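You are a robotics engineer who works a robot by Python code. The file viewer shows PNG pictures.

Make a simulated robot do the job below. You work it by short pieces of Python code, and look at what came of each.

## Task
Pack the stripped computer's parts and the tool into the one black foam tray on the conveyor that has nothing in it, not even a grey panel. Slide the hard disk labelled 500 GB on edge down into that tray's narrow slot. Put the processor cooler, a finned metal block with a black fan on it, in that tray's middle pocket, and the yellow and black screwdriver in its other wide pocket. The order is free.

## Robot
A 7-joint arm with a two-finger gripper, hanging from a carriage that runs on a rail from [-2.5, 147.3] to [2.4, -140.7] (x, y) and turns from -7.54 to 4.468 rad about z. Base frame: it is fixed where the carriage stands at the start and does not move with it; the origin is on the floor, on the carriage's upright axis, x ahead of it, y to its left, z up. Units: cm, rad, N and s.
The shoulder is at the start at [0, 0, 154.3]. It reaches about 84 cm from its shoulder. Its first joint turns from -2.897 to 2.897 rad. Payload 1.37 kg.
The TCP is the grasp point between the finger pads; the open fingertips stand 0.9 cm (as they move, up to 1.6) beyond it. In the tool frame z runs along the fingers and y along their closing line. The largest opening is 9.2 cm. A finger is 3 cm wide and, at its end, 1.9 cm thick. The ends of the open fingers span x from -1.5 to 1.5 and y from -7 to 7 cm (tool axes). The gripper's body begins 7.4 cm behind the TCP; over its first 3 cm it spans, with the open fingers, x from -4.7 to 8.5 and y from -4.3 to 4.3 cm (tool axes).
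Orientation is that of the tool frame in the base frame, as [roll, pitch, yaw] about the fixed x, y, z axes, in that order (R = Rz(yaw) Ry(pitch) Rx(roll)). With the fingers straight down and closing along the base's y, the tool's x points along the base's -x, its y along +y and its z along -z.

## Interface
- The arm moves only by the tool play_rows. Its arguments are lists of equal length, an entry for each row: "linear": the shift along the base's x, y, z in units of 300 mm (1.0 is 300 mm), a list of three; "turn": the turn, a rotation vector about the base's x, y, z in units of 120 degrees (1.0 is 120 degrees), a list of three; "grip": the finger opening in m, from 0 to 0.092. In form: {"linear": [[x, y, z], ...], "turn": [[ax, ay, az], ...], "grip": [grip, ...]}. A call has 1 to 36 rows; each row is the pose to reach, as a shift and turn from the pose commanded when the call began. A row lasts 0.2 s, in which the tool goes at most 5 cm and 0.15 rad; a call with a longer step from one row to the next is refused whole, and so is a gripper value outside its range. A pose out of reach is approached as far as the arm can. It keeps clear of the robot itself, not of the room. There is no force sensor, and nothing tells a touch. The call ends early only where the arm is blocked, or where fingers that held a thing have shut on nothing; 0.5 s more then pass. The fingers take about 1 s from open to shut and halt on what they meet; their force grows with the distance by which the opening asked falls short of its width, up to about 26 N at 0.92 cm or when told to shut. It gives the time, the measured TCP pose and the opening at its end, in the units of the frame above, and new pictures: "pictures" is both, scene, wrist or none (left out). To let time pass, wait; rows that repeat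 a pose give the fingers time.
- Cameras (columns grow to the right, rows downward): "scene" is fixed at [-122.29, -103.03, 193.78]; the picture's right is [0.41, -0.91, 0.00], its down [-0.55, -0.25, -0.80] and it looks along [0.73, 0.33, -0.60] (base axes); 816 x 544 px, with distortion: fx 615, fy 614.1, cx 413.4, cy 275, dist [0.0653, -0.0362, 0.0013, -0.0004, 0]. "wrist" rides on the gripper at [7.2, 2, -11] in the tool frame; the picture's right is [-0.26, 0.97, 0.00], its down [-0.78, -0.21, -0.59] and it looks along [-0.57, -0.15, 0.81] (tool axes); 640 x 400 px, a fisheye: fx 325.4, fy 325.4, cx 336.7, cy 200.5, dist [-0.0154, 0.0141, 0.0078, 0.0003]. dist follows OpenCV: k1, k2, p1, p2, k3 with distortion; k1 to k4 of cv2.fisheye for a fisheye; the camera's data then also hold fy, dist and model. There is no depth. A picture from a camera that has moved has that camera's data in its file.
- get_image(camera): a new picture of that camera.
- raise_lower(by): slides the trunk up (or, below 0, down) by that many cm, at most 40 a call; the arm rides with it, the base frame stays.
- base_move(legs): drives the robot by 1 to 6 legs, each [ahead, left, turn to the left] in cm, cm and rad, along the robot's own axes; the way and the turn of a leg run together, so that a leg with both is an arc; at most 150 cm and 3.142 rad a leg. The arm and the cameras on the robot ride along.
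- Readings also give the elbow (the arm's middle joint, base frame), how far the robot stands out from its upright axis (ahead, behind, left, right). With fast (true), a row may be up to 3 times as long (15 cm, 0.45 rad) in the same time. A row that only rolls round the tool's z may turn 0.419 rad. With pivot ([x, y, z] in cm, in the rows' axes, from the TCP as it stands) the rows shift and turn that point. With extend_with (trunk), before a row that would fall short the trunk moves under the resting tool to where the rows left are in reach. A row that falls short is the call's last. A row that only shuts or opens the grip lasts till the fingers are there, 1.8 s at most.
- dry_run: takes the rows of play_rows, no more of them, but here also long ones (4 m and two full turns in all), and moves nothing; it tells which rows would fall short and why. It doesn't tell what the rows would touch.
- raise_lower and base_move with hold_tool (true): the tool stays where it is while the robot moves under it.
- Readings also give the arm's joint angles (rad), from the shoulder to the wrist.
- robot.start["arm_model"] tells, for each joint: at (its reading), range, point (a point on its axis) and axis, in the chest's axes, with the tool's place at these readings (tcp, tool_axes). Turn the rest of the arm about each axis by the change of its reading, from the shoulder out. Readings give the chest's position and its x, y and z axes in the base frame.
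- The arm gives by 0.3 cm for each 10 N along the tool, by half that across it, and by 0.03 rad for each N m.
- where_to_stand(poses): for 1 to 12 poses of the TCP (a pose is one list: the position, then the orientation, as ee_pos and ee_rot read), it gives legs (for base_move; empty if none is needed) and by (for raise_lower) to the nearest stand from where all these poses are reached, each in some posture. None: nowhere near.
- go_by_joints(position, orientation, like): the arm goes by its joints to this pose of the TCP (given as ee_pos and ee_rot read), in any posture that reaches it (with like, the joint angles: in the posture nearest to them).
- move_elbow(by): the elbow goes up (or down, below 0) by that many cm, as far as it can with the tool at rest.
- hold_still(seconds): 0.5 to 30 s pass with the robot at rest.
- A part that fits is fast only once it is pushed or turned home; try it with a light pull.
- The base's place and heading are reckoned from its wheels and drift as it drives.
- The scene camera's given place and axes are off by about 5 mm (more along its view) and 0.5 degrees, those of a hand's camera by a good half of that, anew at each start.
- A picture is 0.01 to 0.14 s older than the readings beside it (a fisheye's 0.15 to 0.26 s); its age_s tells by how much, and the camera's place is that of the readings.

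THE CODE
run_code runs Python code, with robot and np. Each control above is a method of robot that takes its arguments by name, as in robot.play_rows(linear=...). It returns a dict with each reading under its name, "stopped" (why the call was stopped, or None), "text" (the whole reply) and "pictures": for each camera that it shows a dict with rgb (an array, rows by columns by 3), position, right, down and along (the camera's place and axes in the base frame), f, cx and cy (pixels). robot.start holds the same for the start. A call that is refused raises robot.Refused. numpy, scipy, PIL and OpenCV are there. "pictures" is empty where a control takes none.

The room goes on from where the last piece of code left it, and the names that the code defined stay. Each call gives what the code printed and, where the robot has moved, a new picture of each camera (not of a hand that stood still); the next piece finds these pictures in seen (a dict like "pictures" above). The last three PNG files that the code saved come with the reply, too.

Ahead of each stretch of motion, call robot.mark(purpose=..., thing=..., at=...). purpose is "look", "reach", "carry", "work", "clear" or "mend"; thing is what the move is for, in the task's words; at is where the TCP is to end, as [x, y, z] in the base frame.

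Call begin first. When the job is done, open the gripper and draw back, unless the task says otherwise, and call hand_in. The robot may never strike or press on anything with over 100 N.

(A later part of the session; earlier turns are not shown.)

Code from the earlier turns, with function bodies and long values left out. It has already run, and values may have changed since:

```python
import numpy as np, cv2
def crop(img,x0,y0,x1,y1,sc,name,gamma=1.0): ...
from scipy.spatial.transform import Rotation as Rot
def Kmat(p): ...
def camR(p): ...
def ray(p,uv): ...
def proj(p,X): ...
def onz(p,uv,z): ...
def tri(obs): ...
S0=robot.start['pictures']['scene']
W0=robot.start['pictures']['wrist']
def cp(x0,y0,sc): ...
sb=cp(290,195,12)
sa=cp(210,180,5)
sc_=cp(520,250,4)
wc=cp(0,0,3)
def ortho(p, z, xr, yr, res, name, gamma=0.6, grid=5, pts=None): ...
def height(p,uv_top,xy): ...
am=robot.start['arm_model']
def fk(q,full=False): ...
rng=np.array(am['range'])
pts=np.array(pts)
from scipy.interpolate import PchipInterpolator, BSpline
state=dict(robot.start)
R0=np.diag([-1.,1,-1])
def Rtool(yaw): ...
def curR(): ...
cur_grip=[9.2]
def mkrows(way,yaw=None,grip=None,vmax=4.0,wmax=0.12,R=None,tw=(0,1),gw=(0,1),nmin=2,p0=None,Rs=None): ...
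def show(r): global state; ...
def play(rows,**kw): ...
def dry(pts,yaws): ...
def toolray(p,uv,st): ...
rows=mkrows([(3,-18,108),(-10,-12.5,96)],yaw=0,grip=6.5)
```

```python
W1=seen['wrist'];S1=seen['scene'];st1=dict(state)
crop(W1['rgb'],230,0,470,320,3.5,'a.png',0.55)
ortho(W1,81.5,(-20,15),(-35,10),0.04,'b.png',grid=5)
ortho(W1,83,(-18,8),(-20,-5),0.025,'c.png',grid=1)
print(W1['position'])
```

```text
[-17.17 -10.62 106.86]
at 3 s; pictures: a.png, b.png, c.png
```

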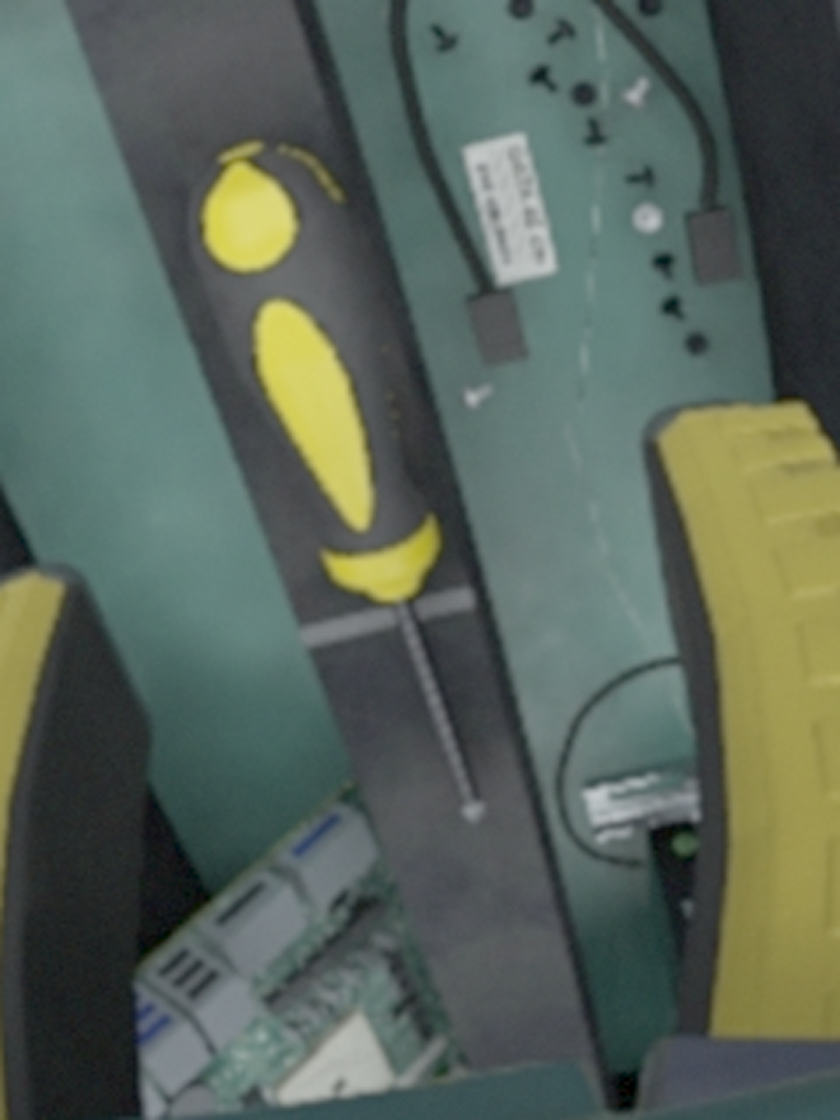

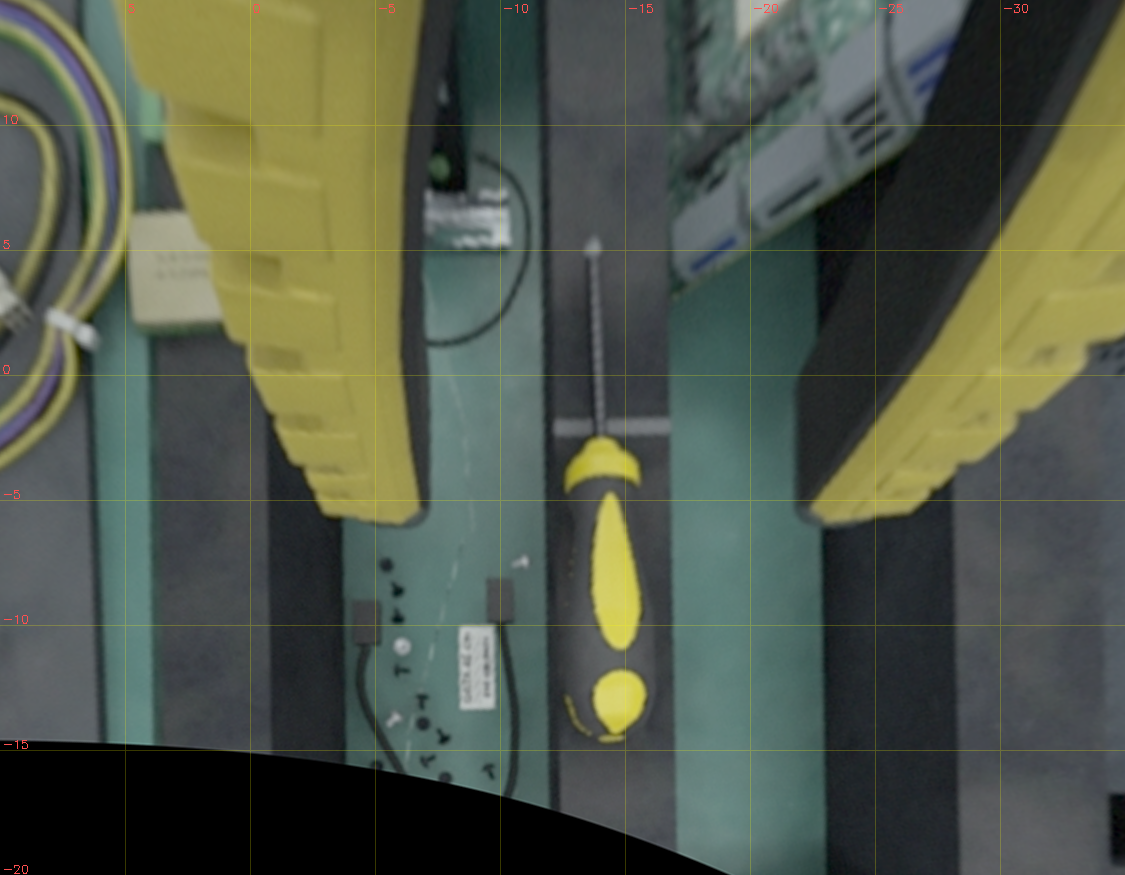

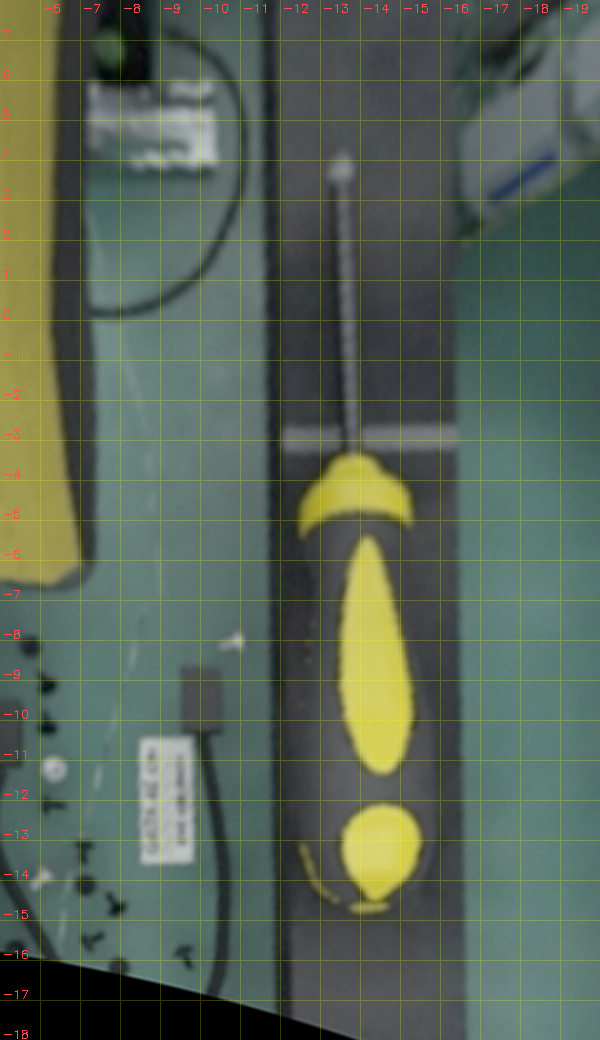

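```python
ortho(W0,81.5,(12,42),(-42,18),0.05,'a.png',grid=2,gamma=0.5)
ortho(W1,81.5,(-18,22),(-42,18),0.05,'b.png',grid=2,gamma=0.5)
# average several scene pictures to cut the grain
def avgimg(cam,n=6):
    ps=[robot.get_image(camera=cam)['pictures'][cam] for _ in range(n)]
    p=dict(ps[-1]);p['rgb']=np.mean([q['rgb'].astype(float) for q in ps],0).round().astype(np.uint8);return p
ortho(S0,81.5,(-28,42),(-42,18),0.07,'c.png',grid=2,gamma=0.5)
```

```text
at 3 s; pictures: a.png, b.png, c.png
```

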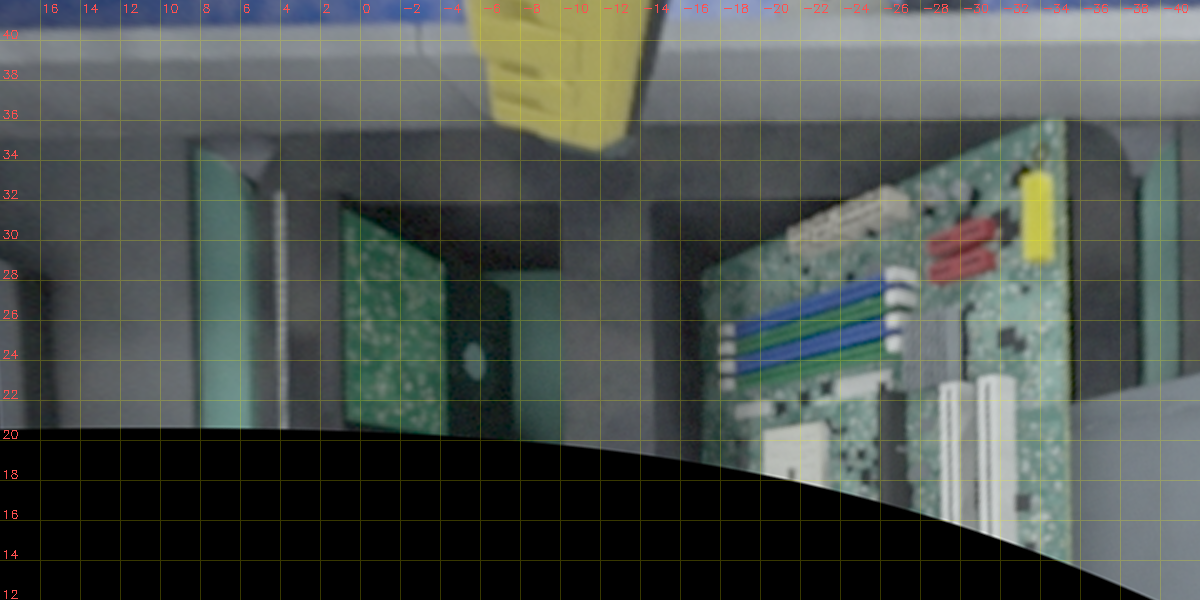

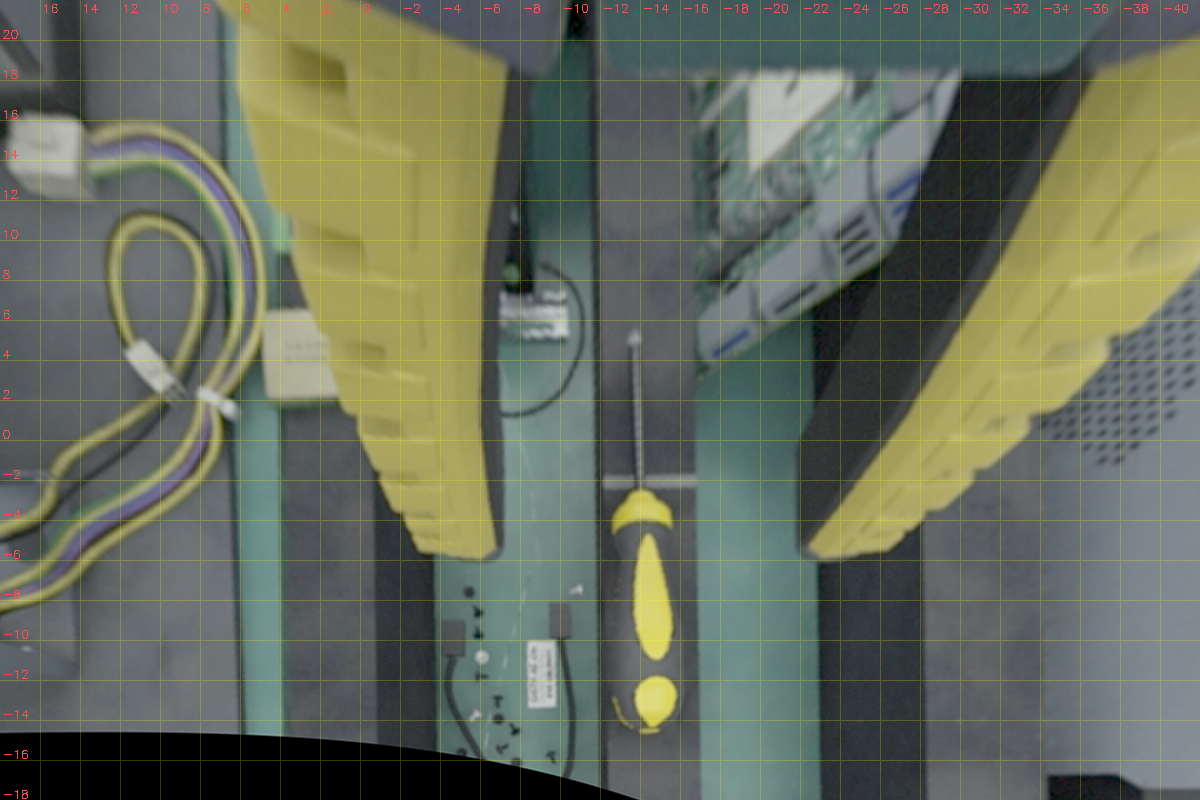

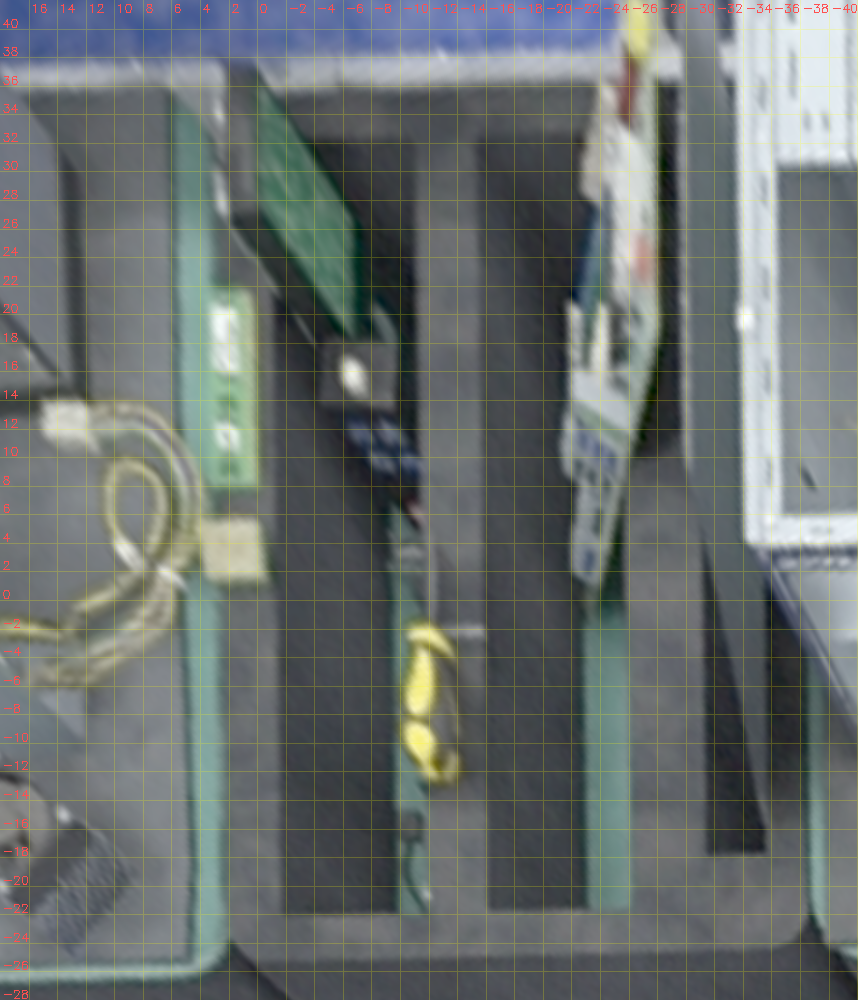

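```python
from scipy.optimize import least_squares
def o2i(p,z,xr,yr,res): return lambda c,r: tuple(proj(p,[xr[1]-r*res,yr[1]-c*res,z]))
w0=o2i(W0,81.5,(12,42),(-42,18),.05);w1=o2i(W1,81.5,(-18,22),(-42,18),.05);s0=o2i(S0,81.5,(-28,42),(-42,18),.07)
cams={'W0':W0,'W1':W1,'S':S0}
def corr(p,e):
    R=camR(p);Rn=R@Rot.from_rotvec(e[:3]).as_matrix();q=dict(p)
    q['right'],q['down'],q['along']=Rn[:,0],Rn[:,1],Rn[:,2];q['position']=p['position']+R@e[3:6];return q
# points: name -> (on tray top?, {cam:uv}, sigma px)
PT={
 'p1far':(1,{'W0':w0(560,201),'S':s0(415,135)},1),
 'p2far':(1,{'W0':w0(650,200),'S':s0(477,134)},1),
 'strip':(1,{'W1':w1(696,481),'S':s0(485,631)},1),
 'slotn':(1,{'W1':w1(1046,775),'S':s0(707,854)},1),
 'cpu1':(0,{'W1':w1(268,396),'S':s0(203,577)},1.3),
 'cpu2':(0,{'W1':w1(262,312),'S':s0(202,520)},1.3),
 'conn':(0,{'W1':w1(45,150),'S':s0(65,418)},2),
 'tie':(0,{'W1':w1(218,402),'S':s0(172,575)},2),
 'circ':(0,{'W1':w1(656,700),'S':s0(419,740)},1.5),
 'hub':(0,{'W0':w0(474,360),'S':sb(487,565)},2),
 'pcbft':(0,{'W0':w0(343,208),'S':sb(533,207)},1.3),
 'pcbfl':(0,{'W0':w0(444,263),'S':sb(558,415)},1.3),
 'pcbnt':(0,{'W0':w0(345,421),'S':sb(373,362)},1.3),
 'ycon':(0,{'W0':w0(1038,217),'S':sa(985,218)},1.5),
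}
LN={ # lines on the tray top along the tray
 'rib1':[('W0',w0(560,420)),('W0',w0(560,220)),('W1',w1(606,760)),('W1',w1(600,120)),('S',s0(428,905)),('S',s0(417,200))],
 'rib2':[('W0',w0(654,440)),('W0',w0(651,220)),('W1',w1(700,760)),('W1',w1(692,120)),('S',s0(489,900)),('S',s0(478,200))],
 'wall1':[('W1',w1(377,700)),('W1',w1(376,540)),('S',s0(282,905)),('S',s0(277,600))],
 'wall2':[('W1',w1(924,760)),('W1',w1(922,540)),('S',s0(631,900)),('S',s0(625,620))],
}
sg=cp(340,70,8)
KN=[('S',sg(400,302),np.array([23.6,-27.86,131.15])+3.6*np.array([-0.6449,-0.7643,0]),2.5),
    ('S',sg(370,545),np.array([23.6,-27.86,124.0])+3.4*np.array([-0.89,-0.46,0]),np.array([1,8]))]
def solveBA(verbose=True):
    pn=list(PT);ln=list(LN)
    x0=np.r_[np.zeros(12),84,0.017,np.concatenate([tri([(cams[c],uv) for c,uv in PT[n][1].items()])[0] for n in pn]),[onz(cams[LN[n][0][0]],LN[n][0][1],84)[1] for n in ln]]
    def res(x):
        C={c:corr(p,x[0:6] if c[0]=='S' else x[6:12]) for c,p in cams.items()}
        r=[x[0:3]/np.radians(.5),x[3:6]/np.array([.5,.5,1.]),x[6:9]/np.radians(.3),x[9:12]/np.array([.3,.3,.4])]
        zt,ph=x[12:14]
        for i,n in enumerate(pn):
            X=x[14+3*i:17+3*i];top,ob,s=PT[n]
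            for c,uv in ob.items(): r.append((proj(C[c],X)-uv)/(s*(0.5 if c[0]=='S' else 1)))
            if top: r.append([(X[2]-zt)/0.05])
        for i,n in enumerate(ln):
            y0=x[14+3*len(pn)+i]
            for c,uv in LN[n]:
                X=onz(C[c],uv,zt);r.append([(X[1]-y0-ph*X[0])/(0.15 if c[0]=='S' else 0.12)])
        for c,uv,X,s in KN: r.append((proj(C[c],X)-uv)/s)
        return np.concatenate(r)
    so=least_squares(res,x0,loss='soft_l1');x=so.x
    cov=np.linalg.inv(so.jac.T@so.jac);sd=np.sqrt(np.diag(cov))
    if verbose:
        print('cost',so.cost,len(so.fun)-len(x));print('scene',np.degrees(x[:3]),x[3:6],'wrist',np.degrees(x[6:9]),x[9:12],'sd',np.degrees(sd[6:9]),sd[9:12]);print('ztop',x[12],sd[12],'phi',x[13])
        for i,n in enumerate(pn):print(n,x[14+3*i:17+3*i],sd[14+3*i:17+3*i])
        for i,n in enumerate(ln):print(n,x[14+3*len(pn)+i])
        print('kn',so.fun[-2*len(KN):])
    return x
x=solveBA();eS,eW=x[:6],x[6:12]
```

```text
cost 23.320522912677284 36
scene [ 0.25 -0.2   0.02] [ 0.04 -0.55  0.22] wrist [-0.14  0.01 -0.2 ] [-0.25 -0.04  0.23] sd [0.3  0.25 0.22] [0.38 0.27 0.43]
ztop 84.3603498179477 0.41367381600182995 phi 0.0192016027195311
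p1far [ 30.76 -11.55  84.36] [0.43 0.39 0.42]
p2far [ 30.83 -15.74  84.36] [0.43 0.37 0.42]
strip [ -3.71 -16.38  84.36] [0.4  0.34 0.42]
slotn [-16.79 -31.71  84.36] [0.44 0.41 0.42]
cpu1 [-1.13  1.72 85.66] [0.85 0.7  1.  ]
cpu2 [ 2.63  2.06 85.47] [1.25 0.9  1.28]
conn [20.96 21.01 76.22] [20.62 17.58 16.69]
tie [-1.86  3.27 86.33] [1.2  1.11 1.46]
circ [-13.86 -14.17  87.07] [0.38 0.34 0.5 ]
hub [24.47 -4.87 79.06] [0.54 0.53 0.72]
pcbft [28.85 -4.48 88.36] [0.48 0.49 0.6 ]
pcbfl [28.8  -4.75 81.57] [0.5  0.47 0.6 ]
pcbnt [20.18 -4.54 88.25] [0.42 0.45 0.54]
ycon [ 27.31 -32.08  91.72] [0.44 0.35 0.51]
rib1 -12.1504082919249
rib2 -16.339829427164606
wall1 -2.1093907334995565
wall2 -26.1504050693464
kn [ 0.42  0.25  0.46 -0.55]
at 3 s; pictures: none, as the robot has not moved
```

```python
robot.mark(purpose="reach",thing="yellow and black screwdriver",at=[-9.9,-13.7,86.6])
r=play(mkrows([(-9.9,-13.7,92),(-9.9,-13.7,88.3)],yaw=0.02,grip=5.6,vmax=3))
```

```text
{'stopped': None, 'clock': 4.6, 'ee_pos': [-10.04, -13.65, 88.48], 'ee_rot': [3.137, 0.001, -3.126], 'opening': 5.65, 'joint angles': [1.84, -0.449, 0.021, 1.628, 0.0, -1.204, -1.857], 'elbow': [2.56, 9.88, 124.86], 'robot x, y, heading': [0.15, 0.12, -0.001], 'chest position': [-0.06, 0.01, 154.28]}
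at 5 s; pictures: scene, wrist
```

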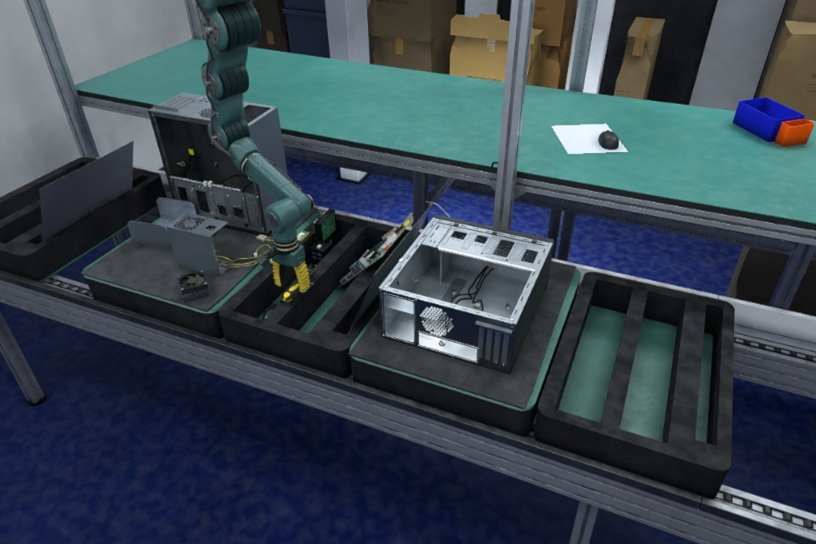

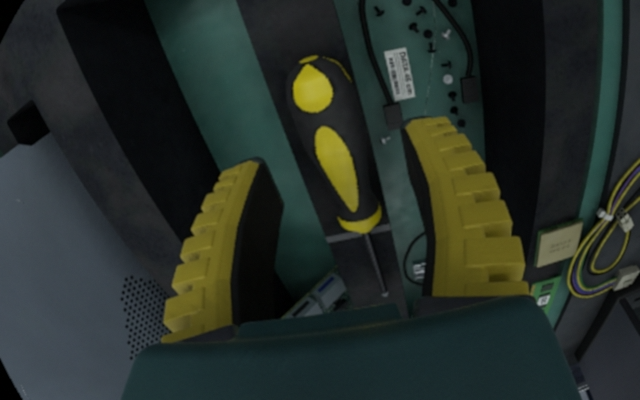

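```python
W2=seen['wrist'];S2=seen['scene'];st2=dict(state)
def gray(p): return cv2.cvtColor(p['rgb'],cv2.COLOR_RGB2GRAY).astype(np.float32)
def sweep(pa,pb,box,zs):
    u,v=np.meshgrid(np.arange(box[0],box[2]),np.arange(box[1],box[3]));uv=np.c_[u.ravel(),v.ravel()]
    a=gray(pa)[box[1]:box[3],box[0]:box[2]].ravel();gb=cv2.GaussianBlur(gray(pb),(0,0),0.7);out=[]
    d=ray(pa,uv)
    for z in zs:
        X=pa['position']+d*((z-pa['position'][2])/d[:,2])[:,None]
        q=proj(pb,X).astype(np.float32).reshape(u.shape+(2,))
        b=cv2.remap(gb,q[...,0],q[...,1],cv2.INTER_LINEAR).ravel();out.append(np.corrcoef(a,b)[0,1])
    i=int(np.nanargmax(out));return round(zs[i],2),round(out[i],3),onz(pa,((box[0]+box[2])/2,(box[1]+box[3])/2),zs[i])
zs=np.arange(70,92,0.05)
for n,b in dict(label=(362,36,392,84),screws=(380,5,425,70),circle=(286,48,318,80),leaf=(302,84,340,154),strip=(314,176,340,188),strip2=(350,167,368,178),cpu=(512,172,528,206),tip=(358,222,372,238),slot=(66,80,98,108),collar=(320,150,358,172)).items(): print(n,sweep(W1,W2,b,zs))
a=ortho(W1,85,(-18,16),(-34,16),0.05,'a.png',grid=2,gamma=0.5)
b=ortho(W2,85,(-18,16),(-34,16),0.05,'b.png',grid=2,gamma=0.5)
crop(W2['rgb'],180,30,500,330,3.5,'c.png',0.55)
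```

```text
label (np.float64(77.3), np.float64(0.876), array([-10.7 ,  -8.69,  77.3 ]))
screws (np.float64(76.85), np.float64(0.918), array([-12.21,  -5.89,  76.85]))
circle (np.float64(87.95), np.float64(0.705), array([-13.91, -13.64,  87.95]))
leaf (np.float64(86.3), np.float64(0.704), array([ -9.62, -13.82,  86.3 ]))
strip (np.float64(84.7), np.float64(0.91), array([ -3.68, -15.15,  84.7 ]))
strip2 (np.float64(81.0), np.float64(0.557), array([ -1.66, -12.75,  81.  ]))
cpu (np.float64(85.15), np.float64(0.987), array([ 1.04,  1.47, 85.15]))
tip (np.float64(90.8), np.float64(0.477), array([ -3.16, -12.54,  90.8 ]))
slot (np.float64(84.2), np.float64(0.985), array([-18.26, -33.52,  84.2 ]))
collar (np.float64(86.7), np.float64(0.75), array([ -6.37, -13.44,  86.7 ]))
at 5 s; pictures: a.png, b.png, c.png
```

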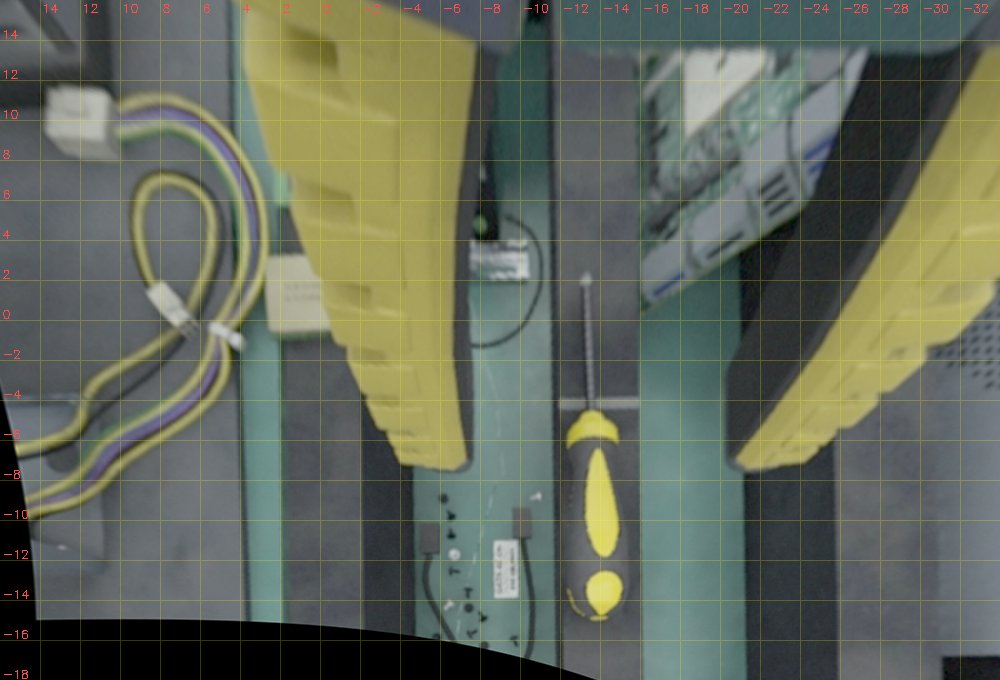

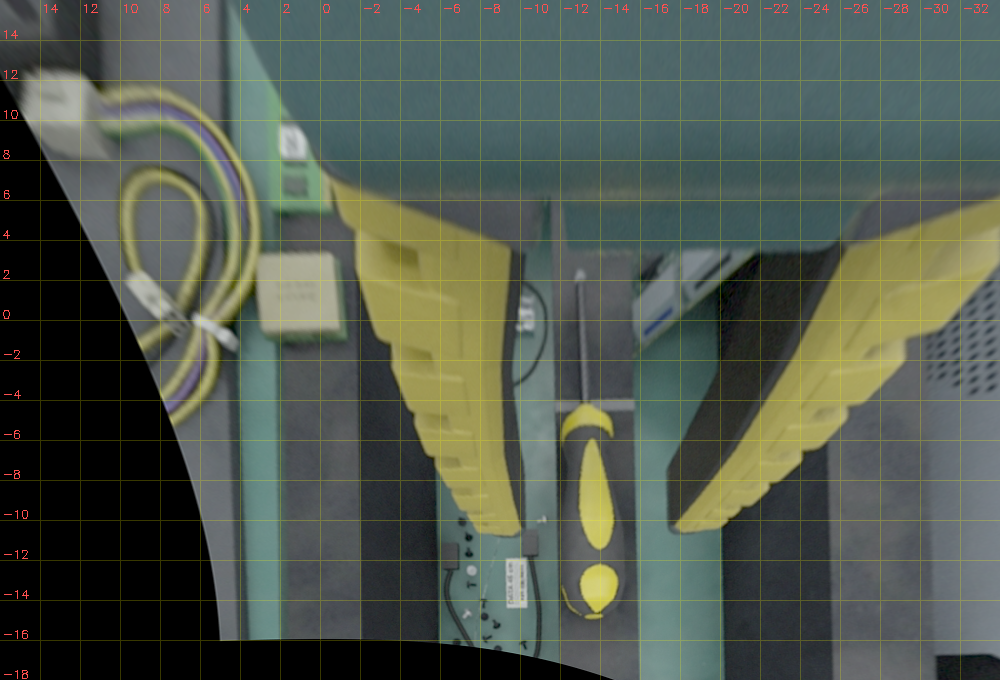

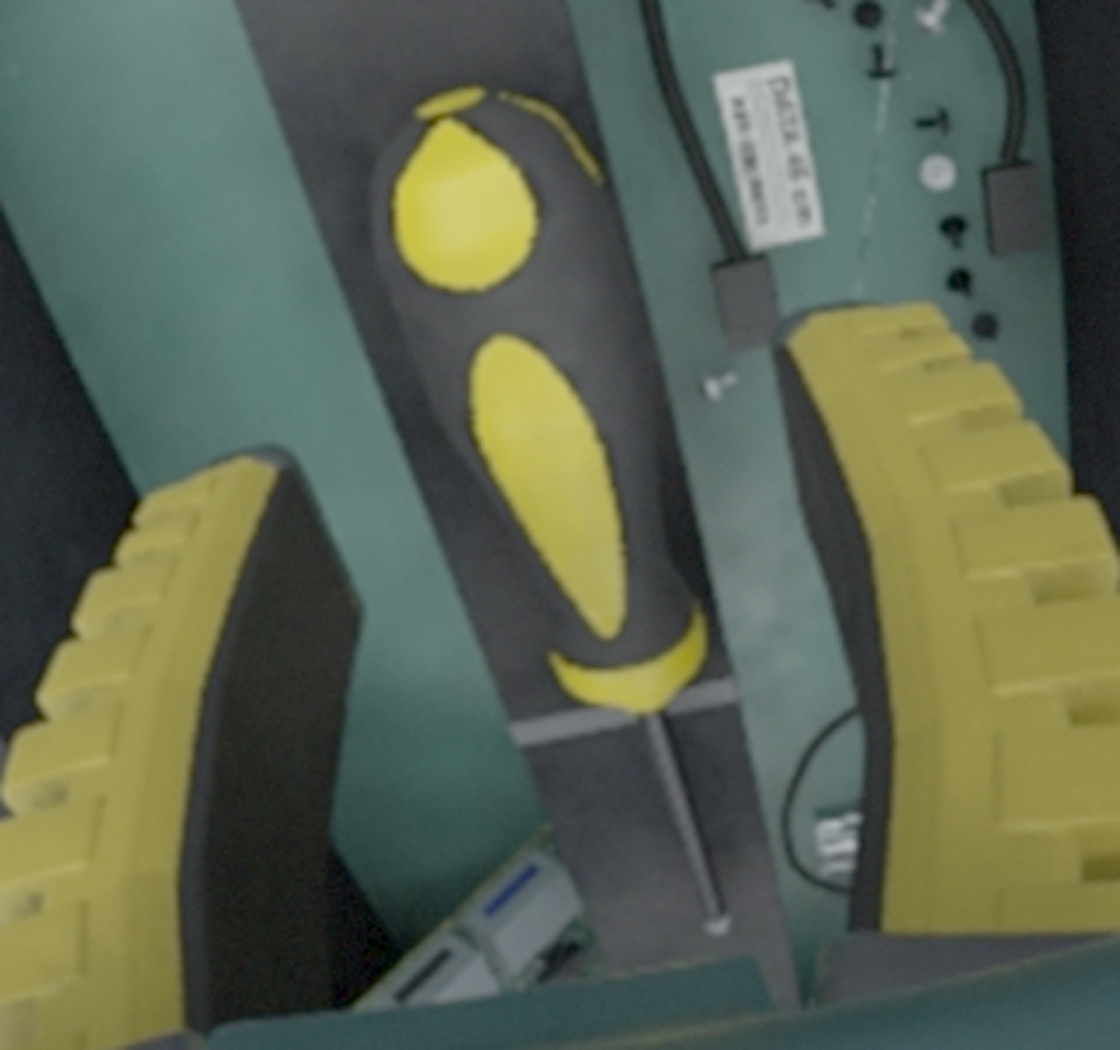

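```python
for st in (robot.start,st1,st2):
    t,R=fk(st['joint angles']);print(t+st['chest position'],st['ee_pos'],Rot.from_matrix(R@R0.T).as_rotvec().round(4).tolist())
r=play(mkrows([(-10.05,-13.6,86.45)],grip=5.0,vmax=2))
r=play(dict(linear=[[0,0,0]],turn=[[0,0,0]],grip=[0.0]))
```

```text
[ 23.61 -27.92 108.89] [23.61, -27.85, 108.88] [-0.0012, -0.0014, -0.0]
[-10.02 -12.44  95.8 ] [-9.95, -12.57, 95.82] [-0.0009, 0.0034, 0.0025]
[-10.07 -13.55  88.47] [-10.04, -13.65, 88.48] [0.004, -0.0011, 0.017]
{'stopped': None, 'clock': 5.4, 'ee_pos': [-9.87, -13.51, 86.39], 'ee_rot': [3.136, 0.001, -3.126], 'opening': 5.02, 'joint angles': [1.84, -0.401, -0.007, 1.539, 0.0, -1.136, -1.857], 'elbow': [2.76, 8.75, 124.22], 'robot x, y, heading': [0.15, 0.12, -0.001], 'chest position': [-0.06, 0.01, 154.28]}
{'stopped': None, 'clock': 6.3, 'ee_pos': [-9.99, -13.53, 86.44], 'ee_rot': [3.137, -0.001, -3.126], 'opening': 1.81, 'joint angles': [1.84, -0.407, -0.005, 1.548, -0.002, -1.14, -1.855], 'elbow': [2.4, 8.72, 124.25], 'robot x, y, heading': [0.15, 0.12, -0.001], 'chest position': [-0.06, 0.02, 154.29]}
at 6 s; pictures: scene, wrist
```

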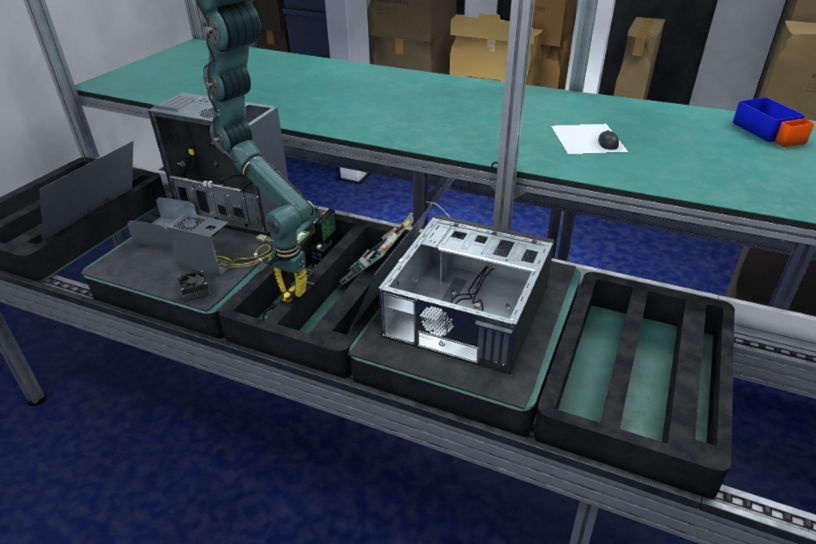

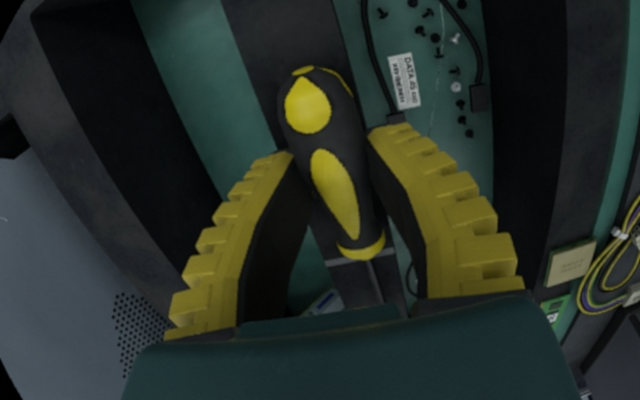

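```python
Sc=corr(S0,eS)
TC=dict(A_fl=(308,119),A_fr=(451,150),A_nl=(143,637),A_nr=(322,690),B_fl=(513,164),B_fr=(664,199),B_nl=(401,714),B_nr=(592,772),C_fl=(746,217),C_fr=(812,233),C_nl=(699,760),C_nr=(787,783))
for n,uv in TC.items(): print(n,onz(Sc,sc_(*uv),84.5))
b=onz(Sc,sc_(308,119),84.5);print('floor',height(Sc,sc_(285,224),b[:2]))
b=onz(Sc,sa(285,270),84.5);print('standing case',b,height(Sc,(247,125),b[:2]))
print('panel',tri([(Sc,(432,204.7)),(corr(W0,eW),wc(336,534))]))
robot.mark(purpose="carry",thing="yellow and black screwdriver",at=[-4.5,-98.3,77.3])
r=play(mkrows([(-10,-13.55,98),(-6,-17,112)],yaw=0.018))
```

```text
A_fl [ 32.49 -91.33  84.5 ]
A_fr [  32.97 -101.36   84.5 ]
A_nl [-21.28 -92.51  84.5 ]
A_nr [ -20.86 -102.49   84.5 ]
B_fl [  33.11 -105.59   84.5 ]
B_fr [  33.32 -115.62   84.5 ]
B_nl [ -20.72 -106.75   84.5 ]
B_nr [ -20.38 -116.66   84.5 ]
C_fl [  33.54 -120.87   84.5 ]
C_fr [  33.55 -125.03   84.5 ]
C_nl [ -17.1  -121.76   84.5 ]
C_nr [ -16.73 -126.09   84.5 ]
floor [ 32.5  -91.34  74.5 ]
standing case [13.08 11.89 84.5 ] [ 13.    11.99 121.95]
panel (array([ 21.63, -43.16, 104.25]), [array([ 0.4, -0.5]), array([ 0.8, -2.7])])
{'stopped': None, 'clock': 8.6, 'ee_pos': [-5.89, -16.94, 112.08], 'ee_rot': [-3.138, 0.002, -3.126], 'opening': 1.81, 'joint angles': [1.569, -0.691, 0.387, 2.281, 0.002, -1.972, -1.585], 'elbow': [0.18, 11.05, 126.04], 'robot x, y, heading': [0.15, 0.12, -0.001], 'chest position': [-0.09, -0.03, 153.92]}
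at 9 s; pictures: scene, wrist
```

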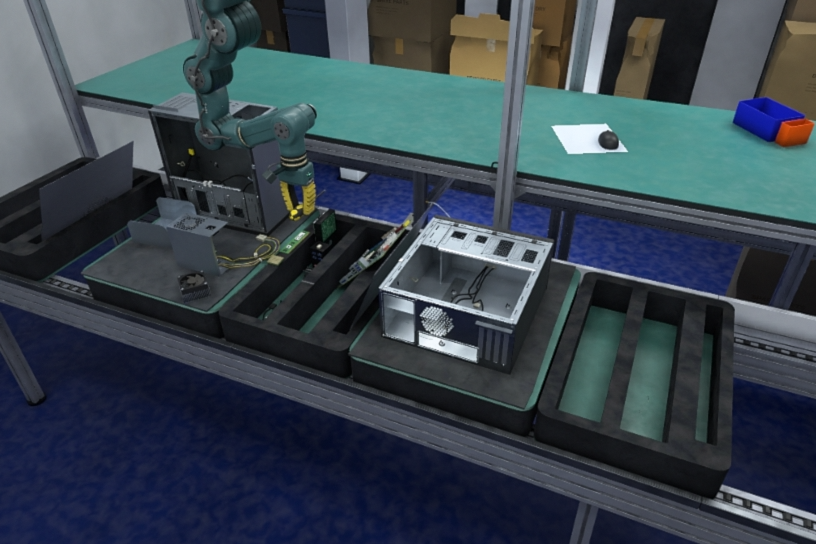

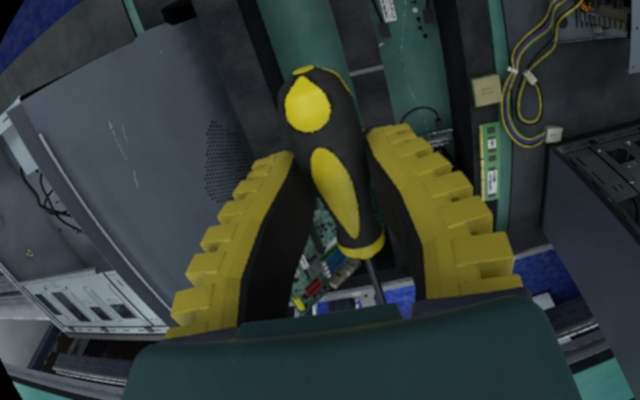

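```python
W3=seen['wrist'];S3=seen['scene'];st3=dict(state)
X,e=tri([(Sc,(350+146/6-.4,160+692/6-.4)),(corr(W3,eW),(21,99))]);print('panel near top corner',X,e)
assert X[2]<107
r=show(robot.base_move(legs=[[1.37,-80.3,0]]))
```

```text
panel near top corner [-15.99 -43.23 103.72] [array([-1.6,  1.5]), array([-1.5,  5.7])]
{'stopped': None, 'clock': 12.9, 'ee_pos': [-4.82, -95.17, 111.96], 'ee_rot': [-3.135, 0.002, -3.131], 'opening': 1.76, 'joint angles': [1.571, -0.691, 0.387, 2.279, 0.002, -1.969, -1.587], 'elbow': [1.48, -66.76, 126.18], 'robot x, y, heading': [1.42, -78.22, -0.009], 'chest position': [1.29, -78.12, 154.07]}
at 13 s; pictures: scene, wrist
```

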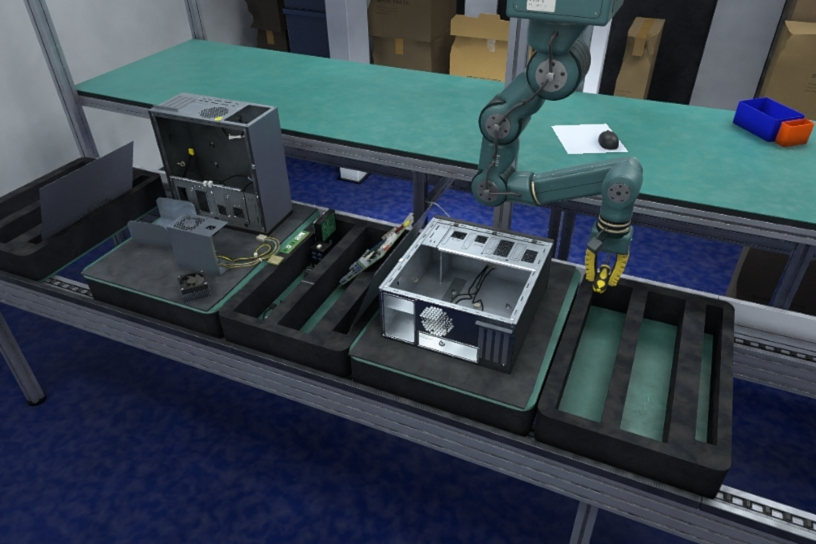

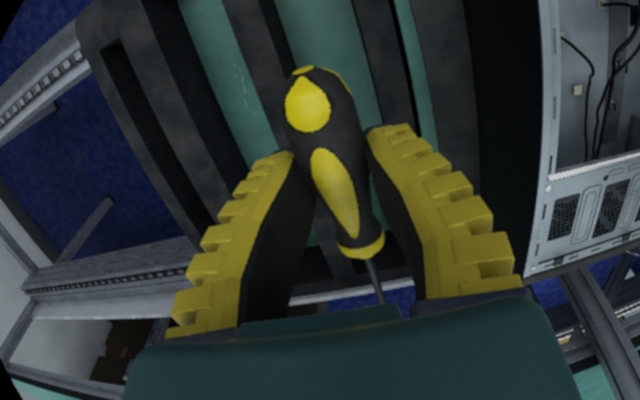

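```python
W4=seen['wrist'];S4=seen['scene'];st4=dict(state)
print(W4['position'])
o=ortho(W4,84.5,(-26,40),(-135,-78),0.06,'a.png',grid=2,gamma=0.5)
def prof(p,z,x,yr,hw=1.0,res=0.02,thr=0.5):
    o=ortho(p,z,(x-hw,x+hw),yr,res,None,gamma=0.5,grid=0).astype(float).mean(0)
    from scipy.ndimage import gaussian_filter1d
    from scipy.signal import find_peaks
    g=gaussian_filter1d(o,4,axis=0,order=1);m=np.linalg.norm(g,axis=1)
    pk,_=find_peaks(m,height=thr,prominence=thr/2)
    return [(round(float(yr[1]-i*res),2),round(float(m[i]*np.sign(g[i].sum())),1)) for i in pk]
for xx in (-9,-7,0,5): print(xx,prof(W4,84.5,xx,(-132,-84),thr=0.8))
t,R=fk(state['joint angles']);print(t,state['chest axes'])
```

```text
[-12.08 -93.17 123.04]
-9 [(-85.64, 3.9), (-87.42, -12.5), (-87.9, 8.3), (-91.78, -3.6), (-92.08, 6.2), (-100.34, -6.2), (-102.02, 5.0), (-106.12, 4.8), (-111.54, -6.2), (-116.12, 4.0), (-121.5, -4.3), (-125.64, 3.1), (-128.58, -1.9)]
-7 [(-85.56, 3.8), (-87.38, -12.9), (-87.88, 7.6), (-91.74, -3.2), (-92.02, 6.3), (-100.3, -6.0), (-101.98, 4.4), (-106.08, 4.5), (-111.52, -6.4), (-116.08, 3.9), (-121.46, -4.6), (-125.58, 3.4), (-128.56, -2.1)]
0 [(-85.26, 3.3), (-87.28, -11.7), (-87.74, 7.9), (-91.6, -2.4), (-91.9, 5.6), (-94.92, -2.7), (-97.74, 9.0), (-103.32, -7.1), (-105.94, 5.3), (-111.42, -6.2), (-115.96, 3.8), (-121.36, -5.1), (-125.44, 2.6), (-128.44, -1.5)]
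5 [(-85.1, 3.8), (-87.18, -11.4), (-87.64, 7.9), (-88.52, 1.8), (-91.48, -0.9), (-91.86, 2.2), (-93.6, -0.8), (-94.6, -3.3), (-104.4, 1.1), (-105.9, 2.0), (-110.0, -0.9), (-111.32, -5.3), (-115.86, 3.3), (-121.28, -4.1), (-125.38, 3.3), (-128.36, -2.0)]
[ -6.   -17.03 -42.02] [[1.0, -0.006, -0.0001], [0.006, 1.0, 0.0], [0.0001, 0.0, 1.0]]
at 13 s; pictures: a.png
```

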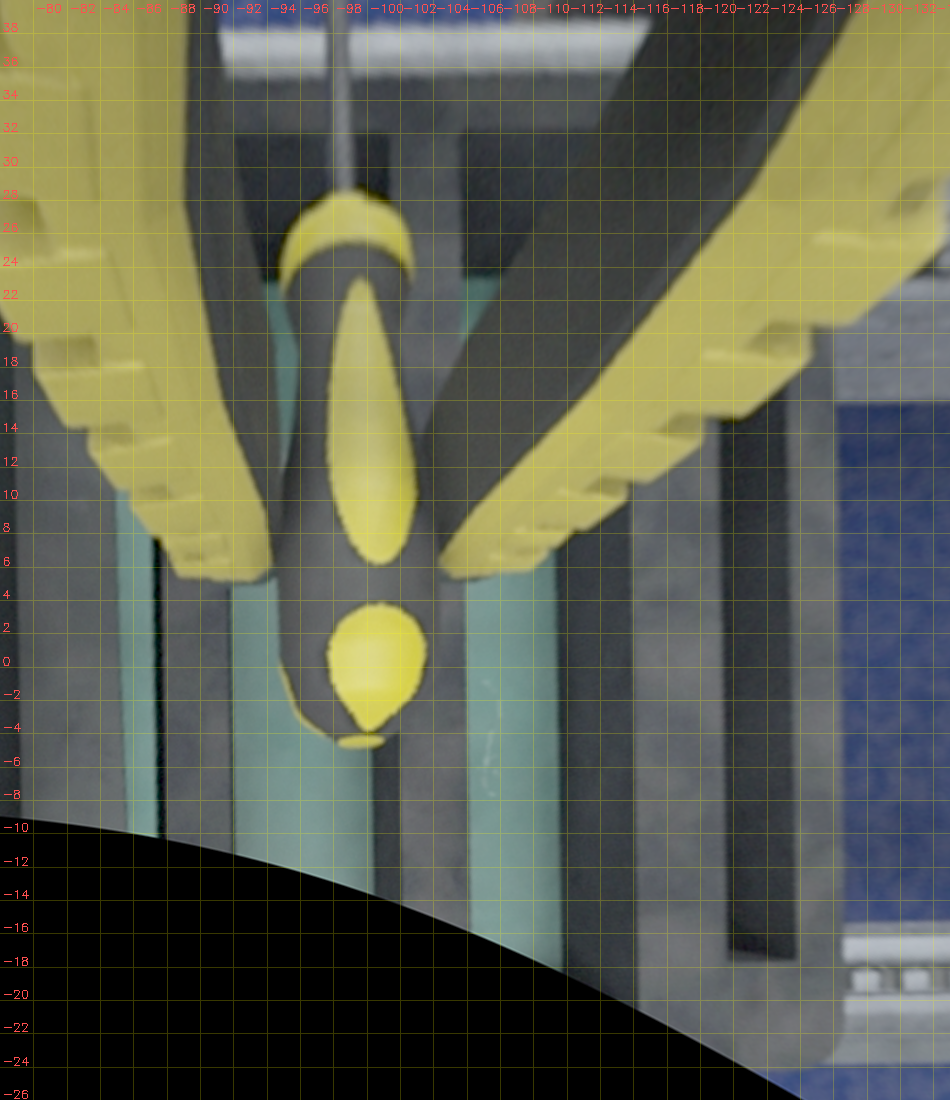

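```python
for nm,p,st,uvs in [('6.5',W1,st1,[(459,116),(497,175),(514,222),(523,240),(527,283)]),('5.65',W2,st2,[(446,117),(490,172),(505,200),(522,238),(527,283)]),('1.8',W3,st3,[(409,125),(467,172),(488,198),(510,236),(521,278)])]:
    print(nm,[ (lambda o,d:(o+d*(1.5-o[0])/d[0])[1:].round(1).tolist())(*toolray(p,uv,st)) for uv in uvs])
for nm,p,st,a,b in [('before',W2,st2,(309,57),(362,233)),('held',W3,st3,(303,68),(363,260))]:
    o,d1=toolray(p,a,st);o,d2=toolray(p,b,st)
    for z in (1.8,2.2,2.6,-0.2,0.2,0.6):
        A=o+d1*(z-o[2])/d1[2];B=o+d2*(z-o[2])/d2[2];print(nm,z,A,B,np.linalg.norm(A-B).round(2))
r=play(mkrows([(-4.8,-96.8,100),(-4.8,-96.8,88)],yaw=0.018))
```

```text
6.5 [[5.7, 1.3], [5.4, -3.3], [5.0, -5.4], [5.0, -6.1], [4.5, -7.3]]
5.65 [[5.2, 1.2], [5.3, -3.3], [5.2, -4.7], [5.0, -6.2], [4.6, -7.4]]
1.8 [[3.5, 1.3], [4.5, -2.9], [4.7, -4.3], [4.7, -5.9], [4.5, -7.2]]
before 1.8 [5.1  0.32 1.8 ] [-4.34  0.31  1.8 ] 9.44
before 2.2 [5.04 0.27 2.2 ] [-4.7   0.26  2.2 ] 9.73
before 2.6 [4.97 0.22 2.6 ] [-5.05  0.21  2.6 ] 10.03
before -0.2 [ 5.42  0.58 -0.2 ] [-2.56  0.58 -0.2 ] 7.98
before 0.2 [5.36 0.53 0.2 ] [-2.92  0.52  0.2 ] 8.27
before 0.6 [5.29 0.48 0.6 ] [-3.27  0.47  0.6 ] 8.56
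held 1.8 [ 4.81 -0.15  1.8 ] [-6.32 -0.21  1.8 ] 11.13
held 2.2 [ 4.74 -0.22  2.2 ] [-6.74 -0.27  2.2 ] 11.48
held 2.6 [ 4.66 -0.28  2.6 ] [-7.16 -0.34  2.6 ] 11.83
held -0.2 [ 5.19  0.18 -0.2 ] [-4.22  0.13 -0.2 ] 9.41
held 0.2 [5.12 0.11 0.2 ] [-4.64  0.06  0.2 ] 9.75
held 0.6 [5.04 0.05 0.6 ] [-5.06 -0.    0.6 ] 10.1
{'stopped': None, 'clock': 15.2, 'ee_pos': [-4.67, -96.69, 87.99], 'ee_rot': [-3.138, -0.004, -3.123], 'opening': 1.76, 'joint angles': [1.557, -0.387, 0.059, 1.545, -0.005, -1.213, -1.58], 'elbow': [1.16, -70.49, 123.48], 'robot x, y, heading': [1.42, -78.25, -0.009], 'chest position': [1.29, -78.15, 154.07]}
at 15 s; pictures: scene, wrist
```

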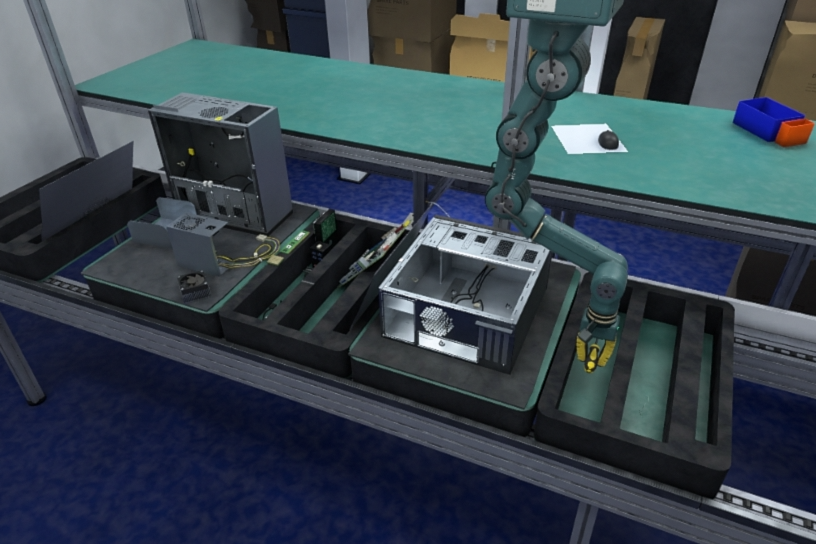

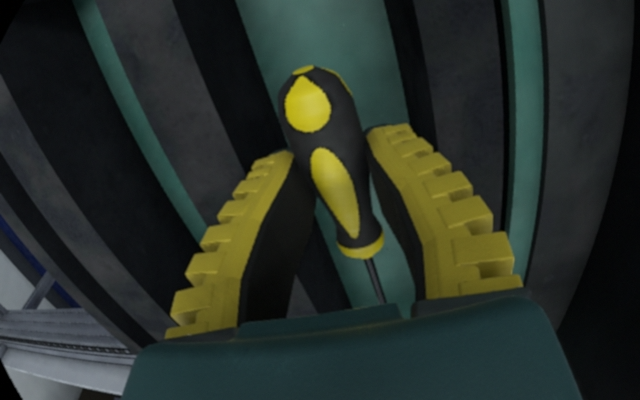

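```python
W5=seen['wrist'];S5=seen['scene'];st5=dict(state)
print(W5['position'])
t,R=fk(state['joint angles']);print(t,Rot.from_matrix(R@R0.T).as_rotvec().round(4).tolist())
for xx in (-9,-7): print(xx,prof(W5,84.5,xx,(-132,-84),thr=0.8))
for xx in (-9,-7): print(xx,prof(W4,84.5,xx,(-132,-84),thr=0.8))
crop(S5['rgb'],550,270,660,400,8,'a.png',0.6)
```

```text
[-11.93 -94.93  99.01]
[ -5.89 -18.7  -65.98] [-0.0038, 0.0047, 0.0248]
-9 [(-85.26, -7.0), (-85.6, 8.9), (-87.3, -7.4), (-87.7, -9.9), (-88.04, 10.8), (-91.82, -6.8), (-92.28, 0.8), (-93.06, 10.3), (-95.78, -1.7), (-96.8, 2.8), (-97.74, -2.4), (-98.36, -1.9), (-99.14, -9.7), (-101.94, 9.0), (-106.02, 4.7), (-106.64, -0.9), (-107.48, -8.9), (-115.92, 5.1), (-121.24, -4.2), (-125.36, 1.5), (-127.94, -1.2)]
-7 [(-85.18, -6.6), (-85.52, 8.7), (-87.26, -7.6), (-87.68, -9.8), (-88.0, 9.9), (-91.78, -4.9), (-92.4, -0.9), (-92.78, -0.8), (-93.02, 9.9), (-95.42, -4.8), (-95.86, 1.1), (-96.58, 9.1), (-98.62, -9.4), (-99.12, -7.5), (-101.92, 7.8), (-105.98, 4.3), (-107.44, -9.5), (-115.88, 4.9), (-121.2, -4.3), (-125.32, 3.4), (-128.32, -3.1), (-129.34, -1.2)]
-9 [(-85.64, 3.9), (-87.42, -12.5), (-87.9, 8.3), (-91.78, -3.6), (-92.08, 6.2), (-100.34, -6.2), (-102.02, 5.0), (-106.12, 4.8), (-111.54, -6.2), (-116.12, 4.0), (-121.5, -4.3), (-125.64, 3.1), (-128.58, -1.9)]
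-7 [(-85.56, 3.8), (-87.38, -12.9), (-87.88, 7.6), (-91.74, -3.2), (-92.02, 6.3), (-100.3, -6.0), (-101.98, 4.4), (-106.08, 4.5), (-111.52, -6.4), (-116.08, 3.9), (-121.46, -4.6), (-125.58, 3.4), (-128.56, -2.1)]
at 15 s; pictures: a.png
```

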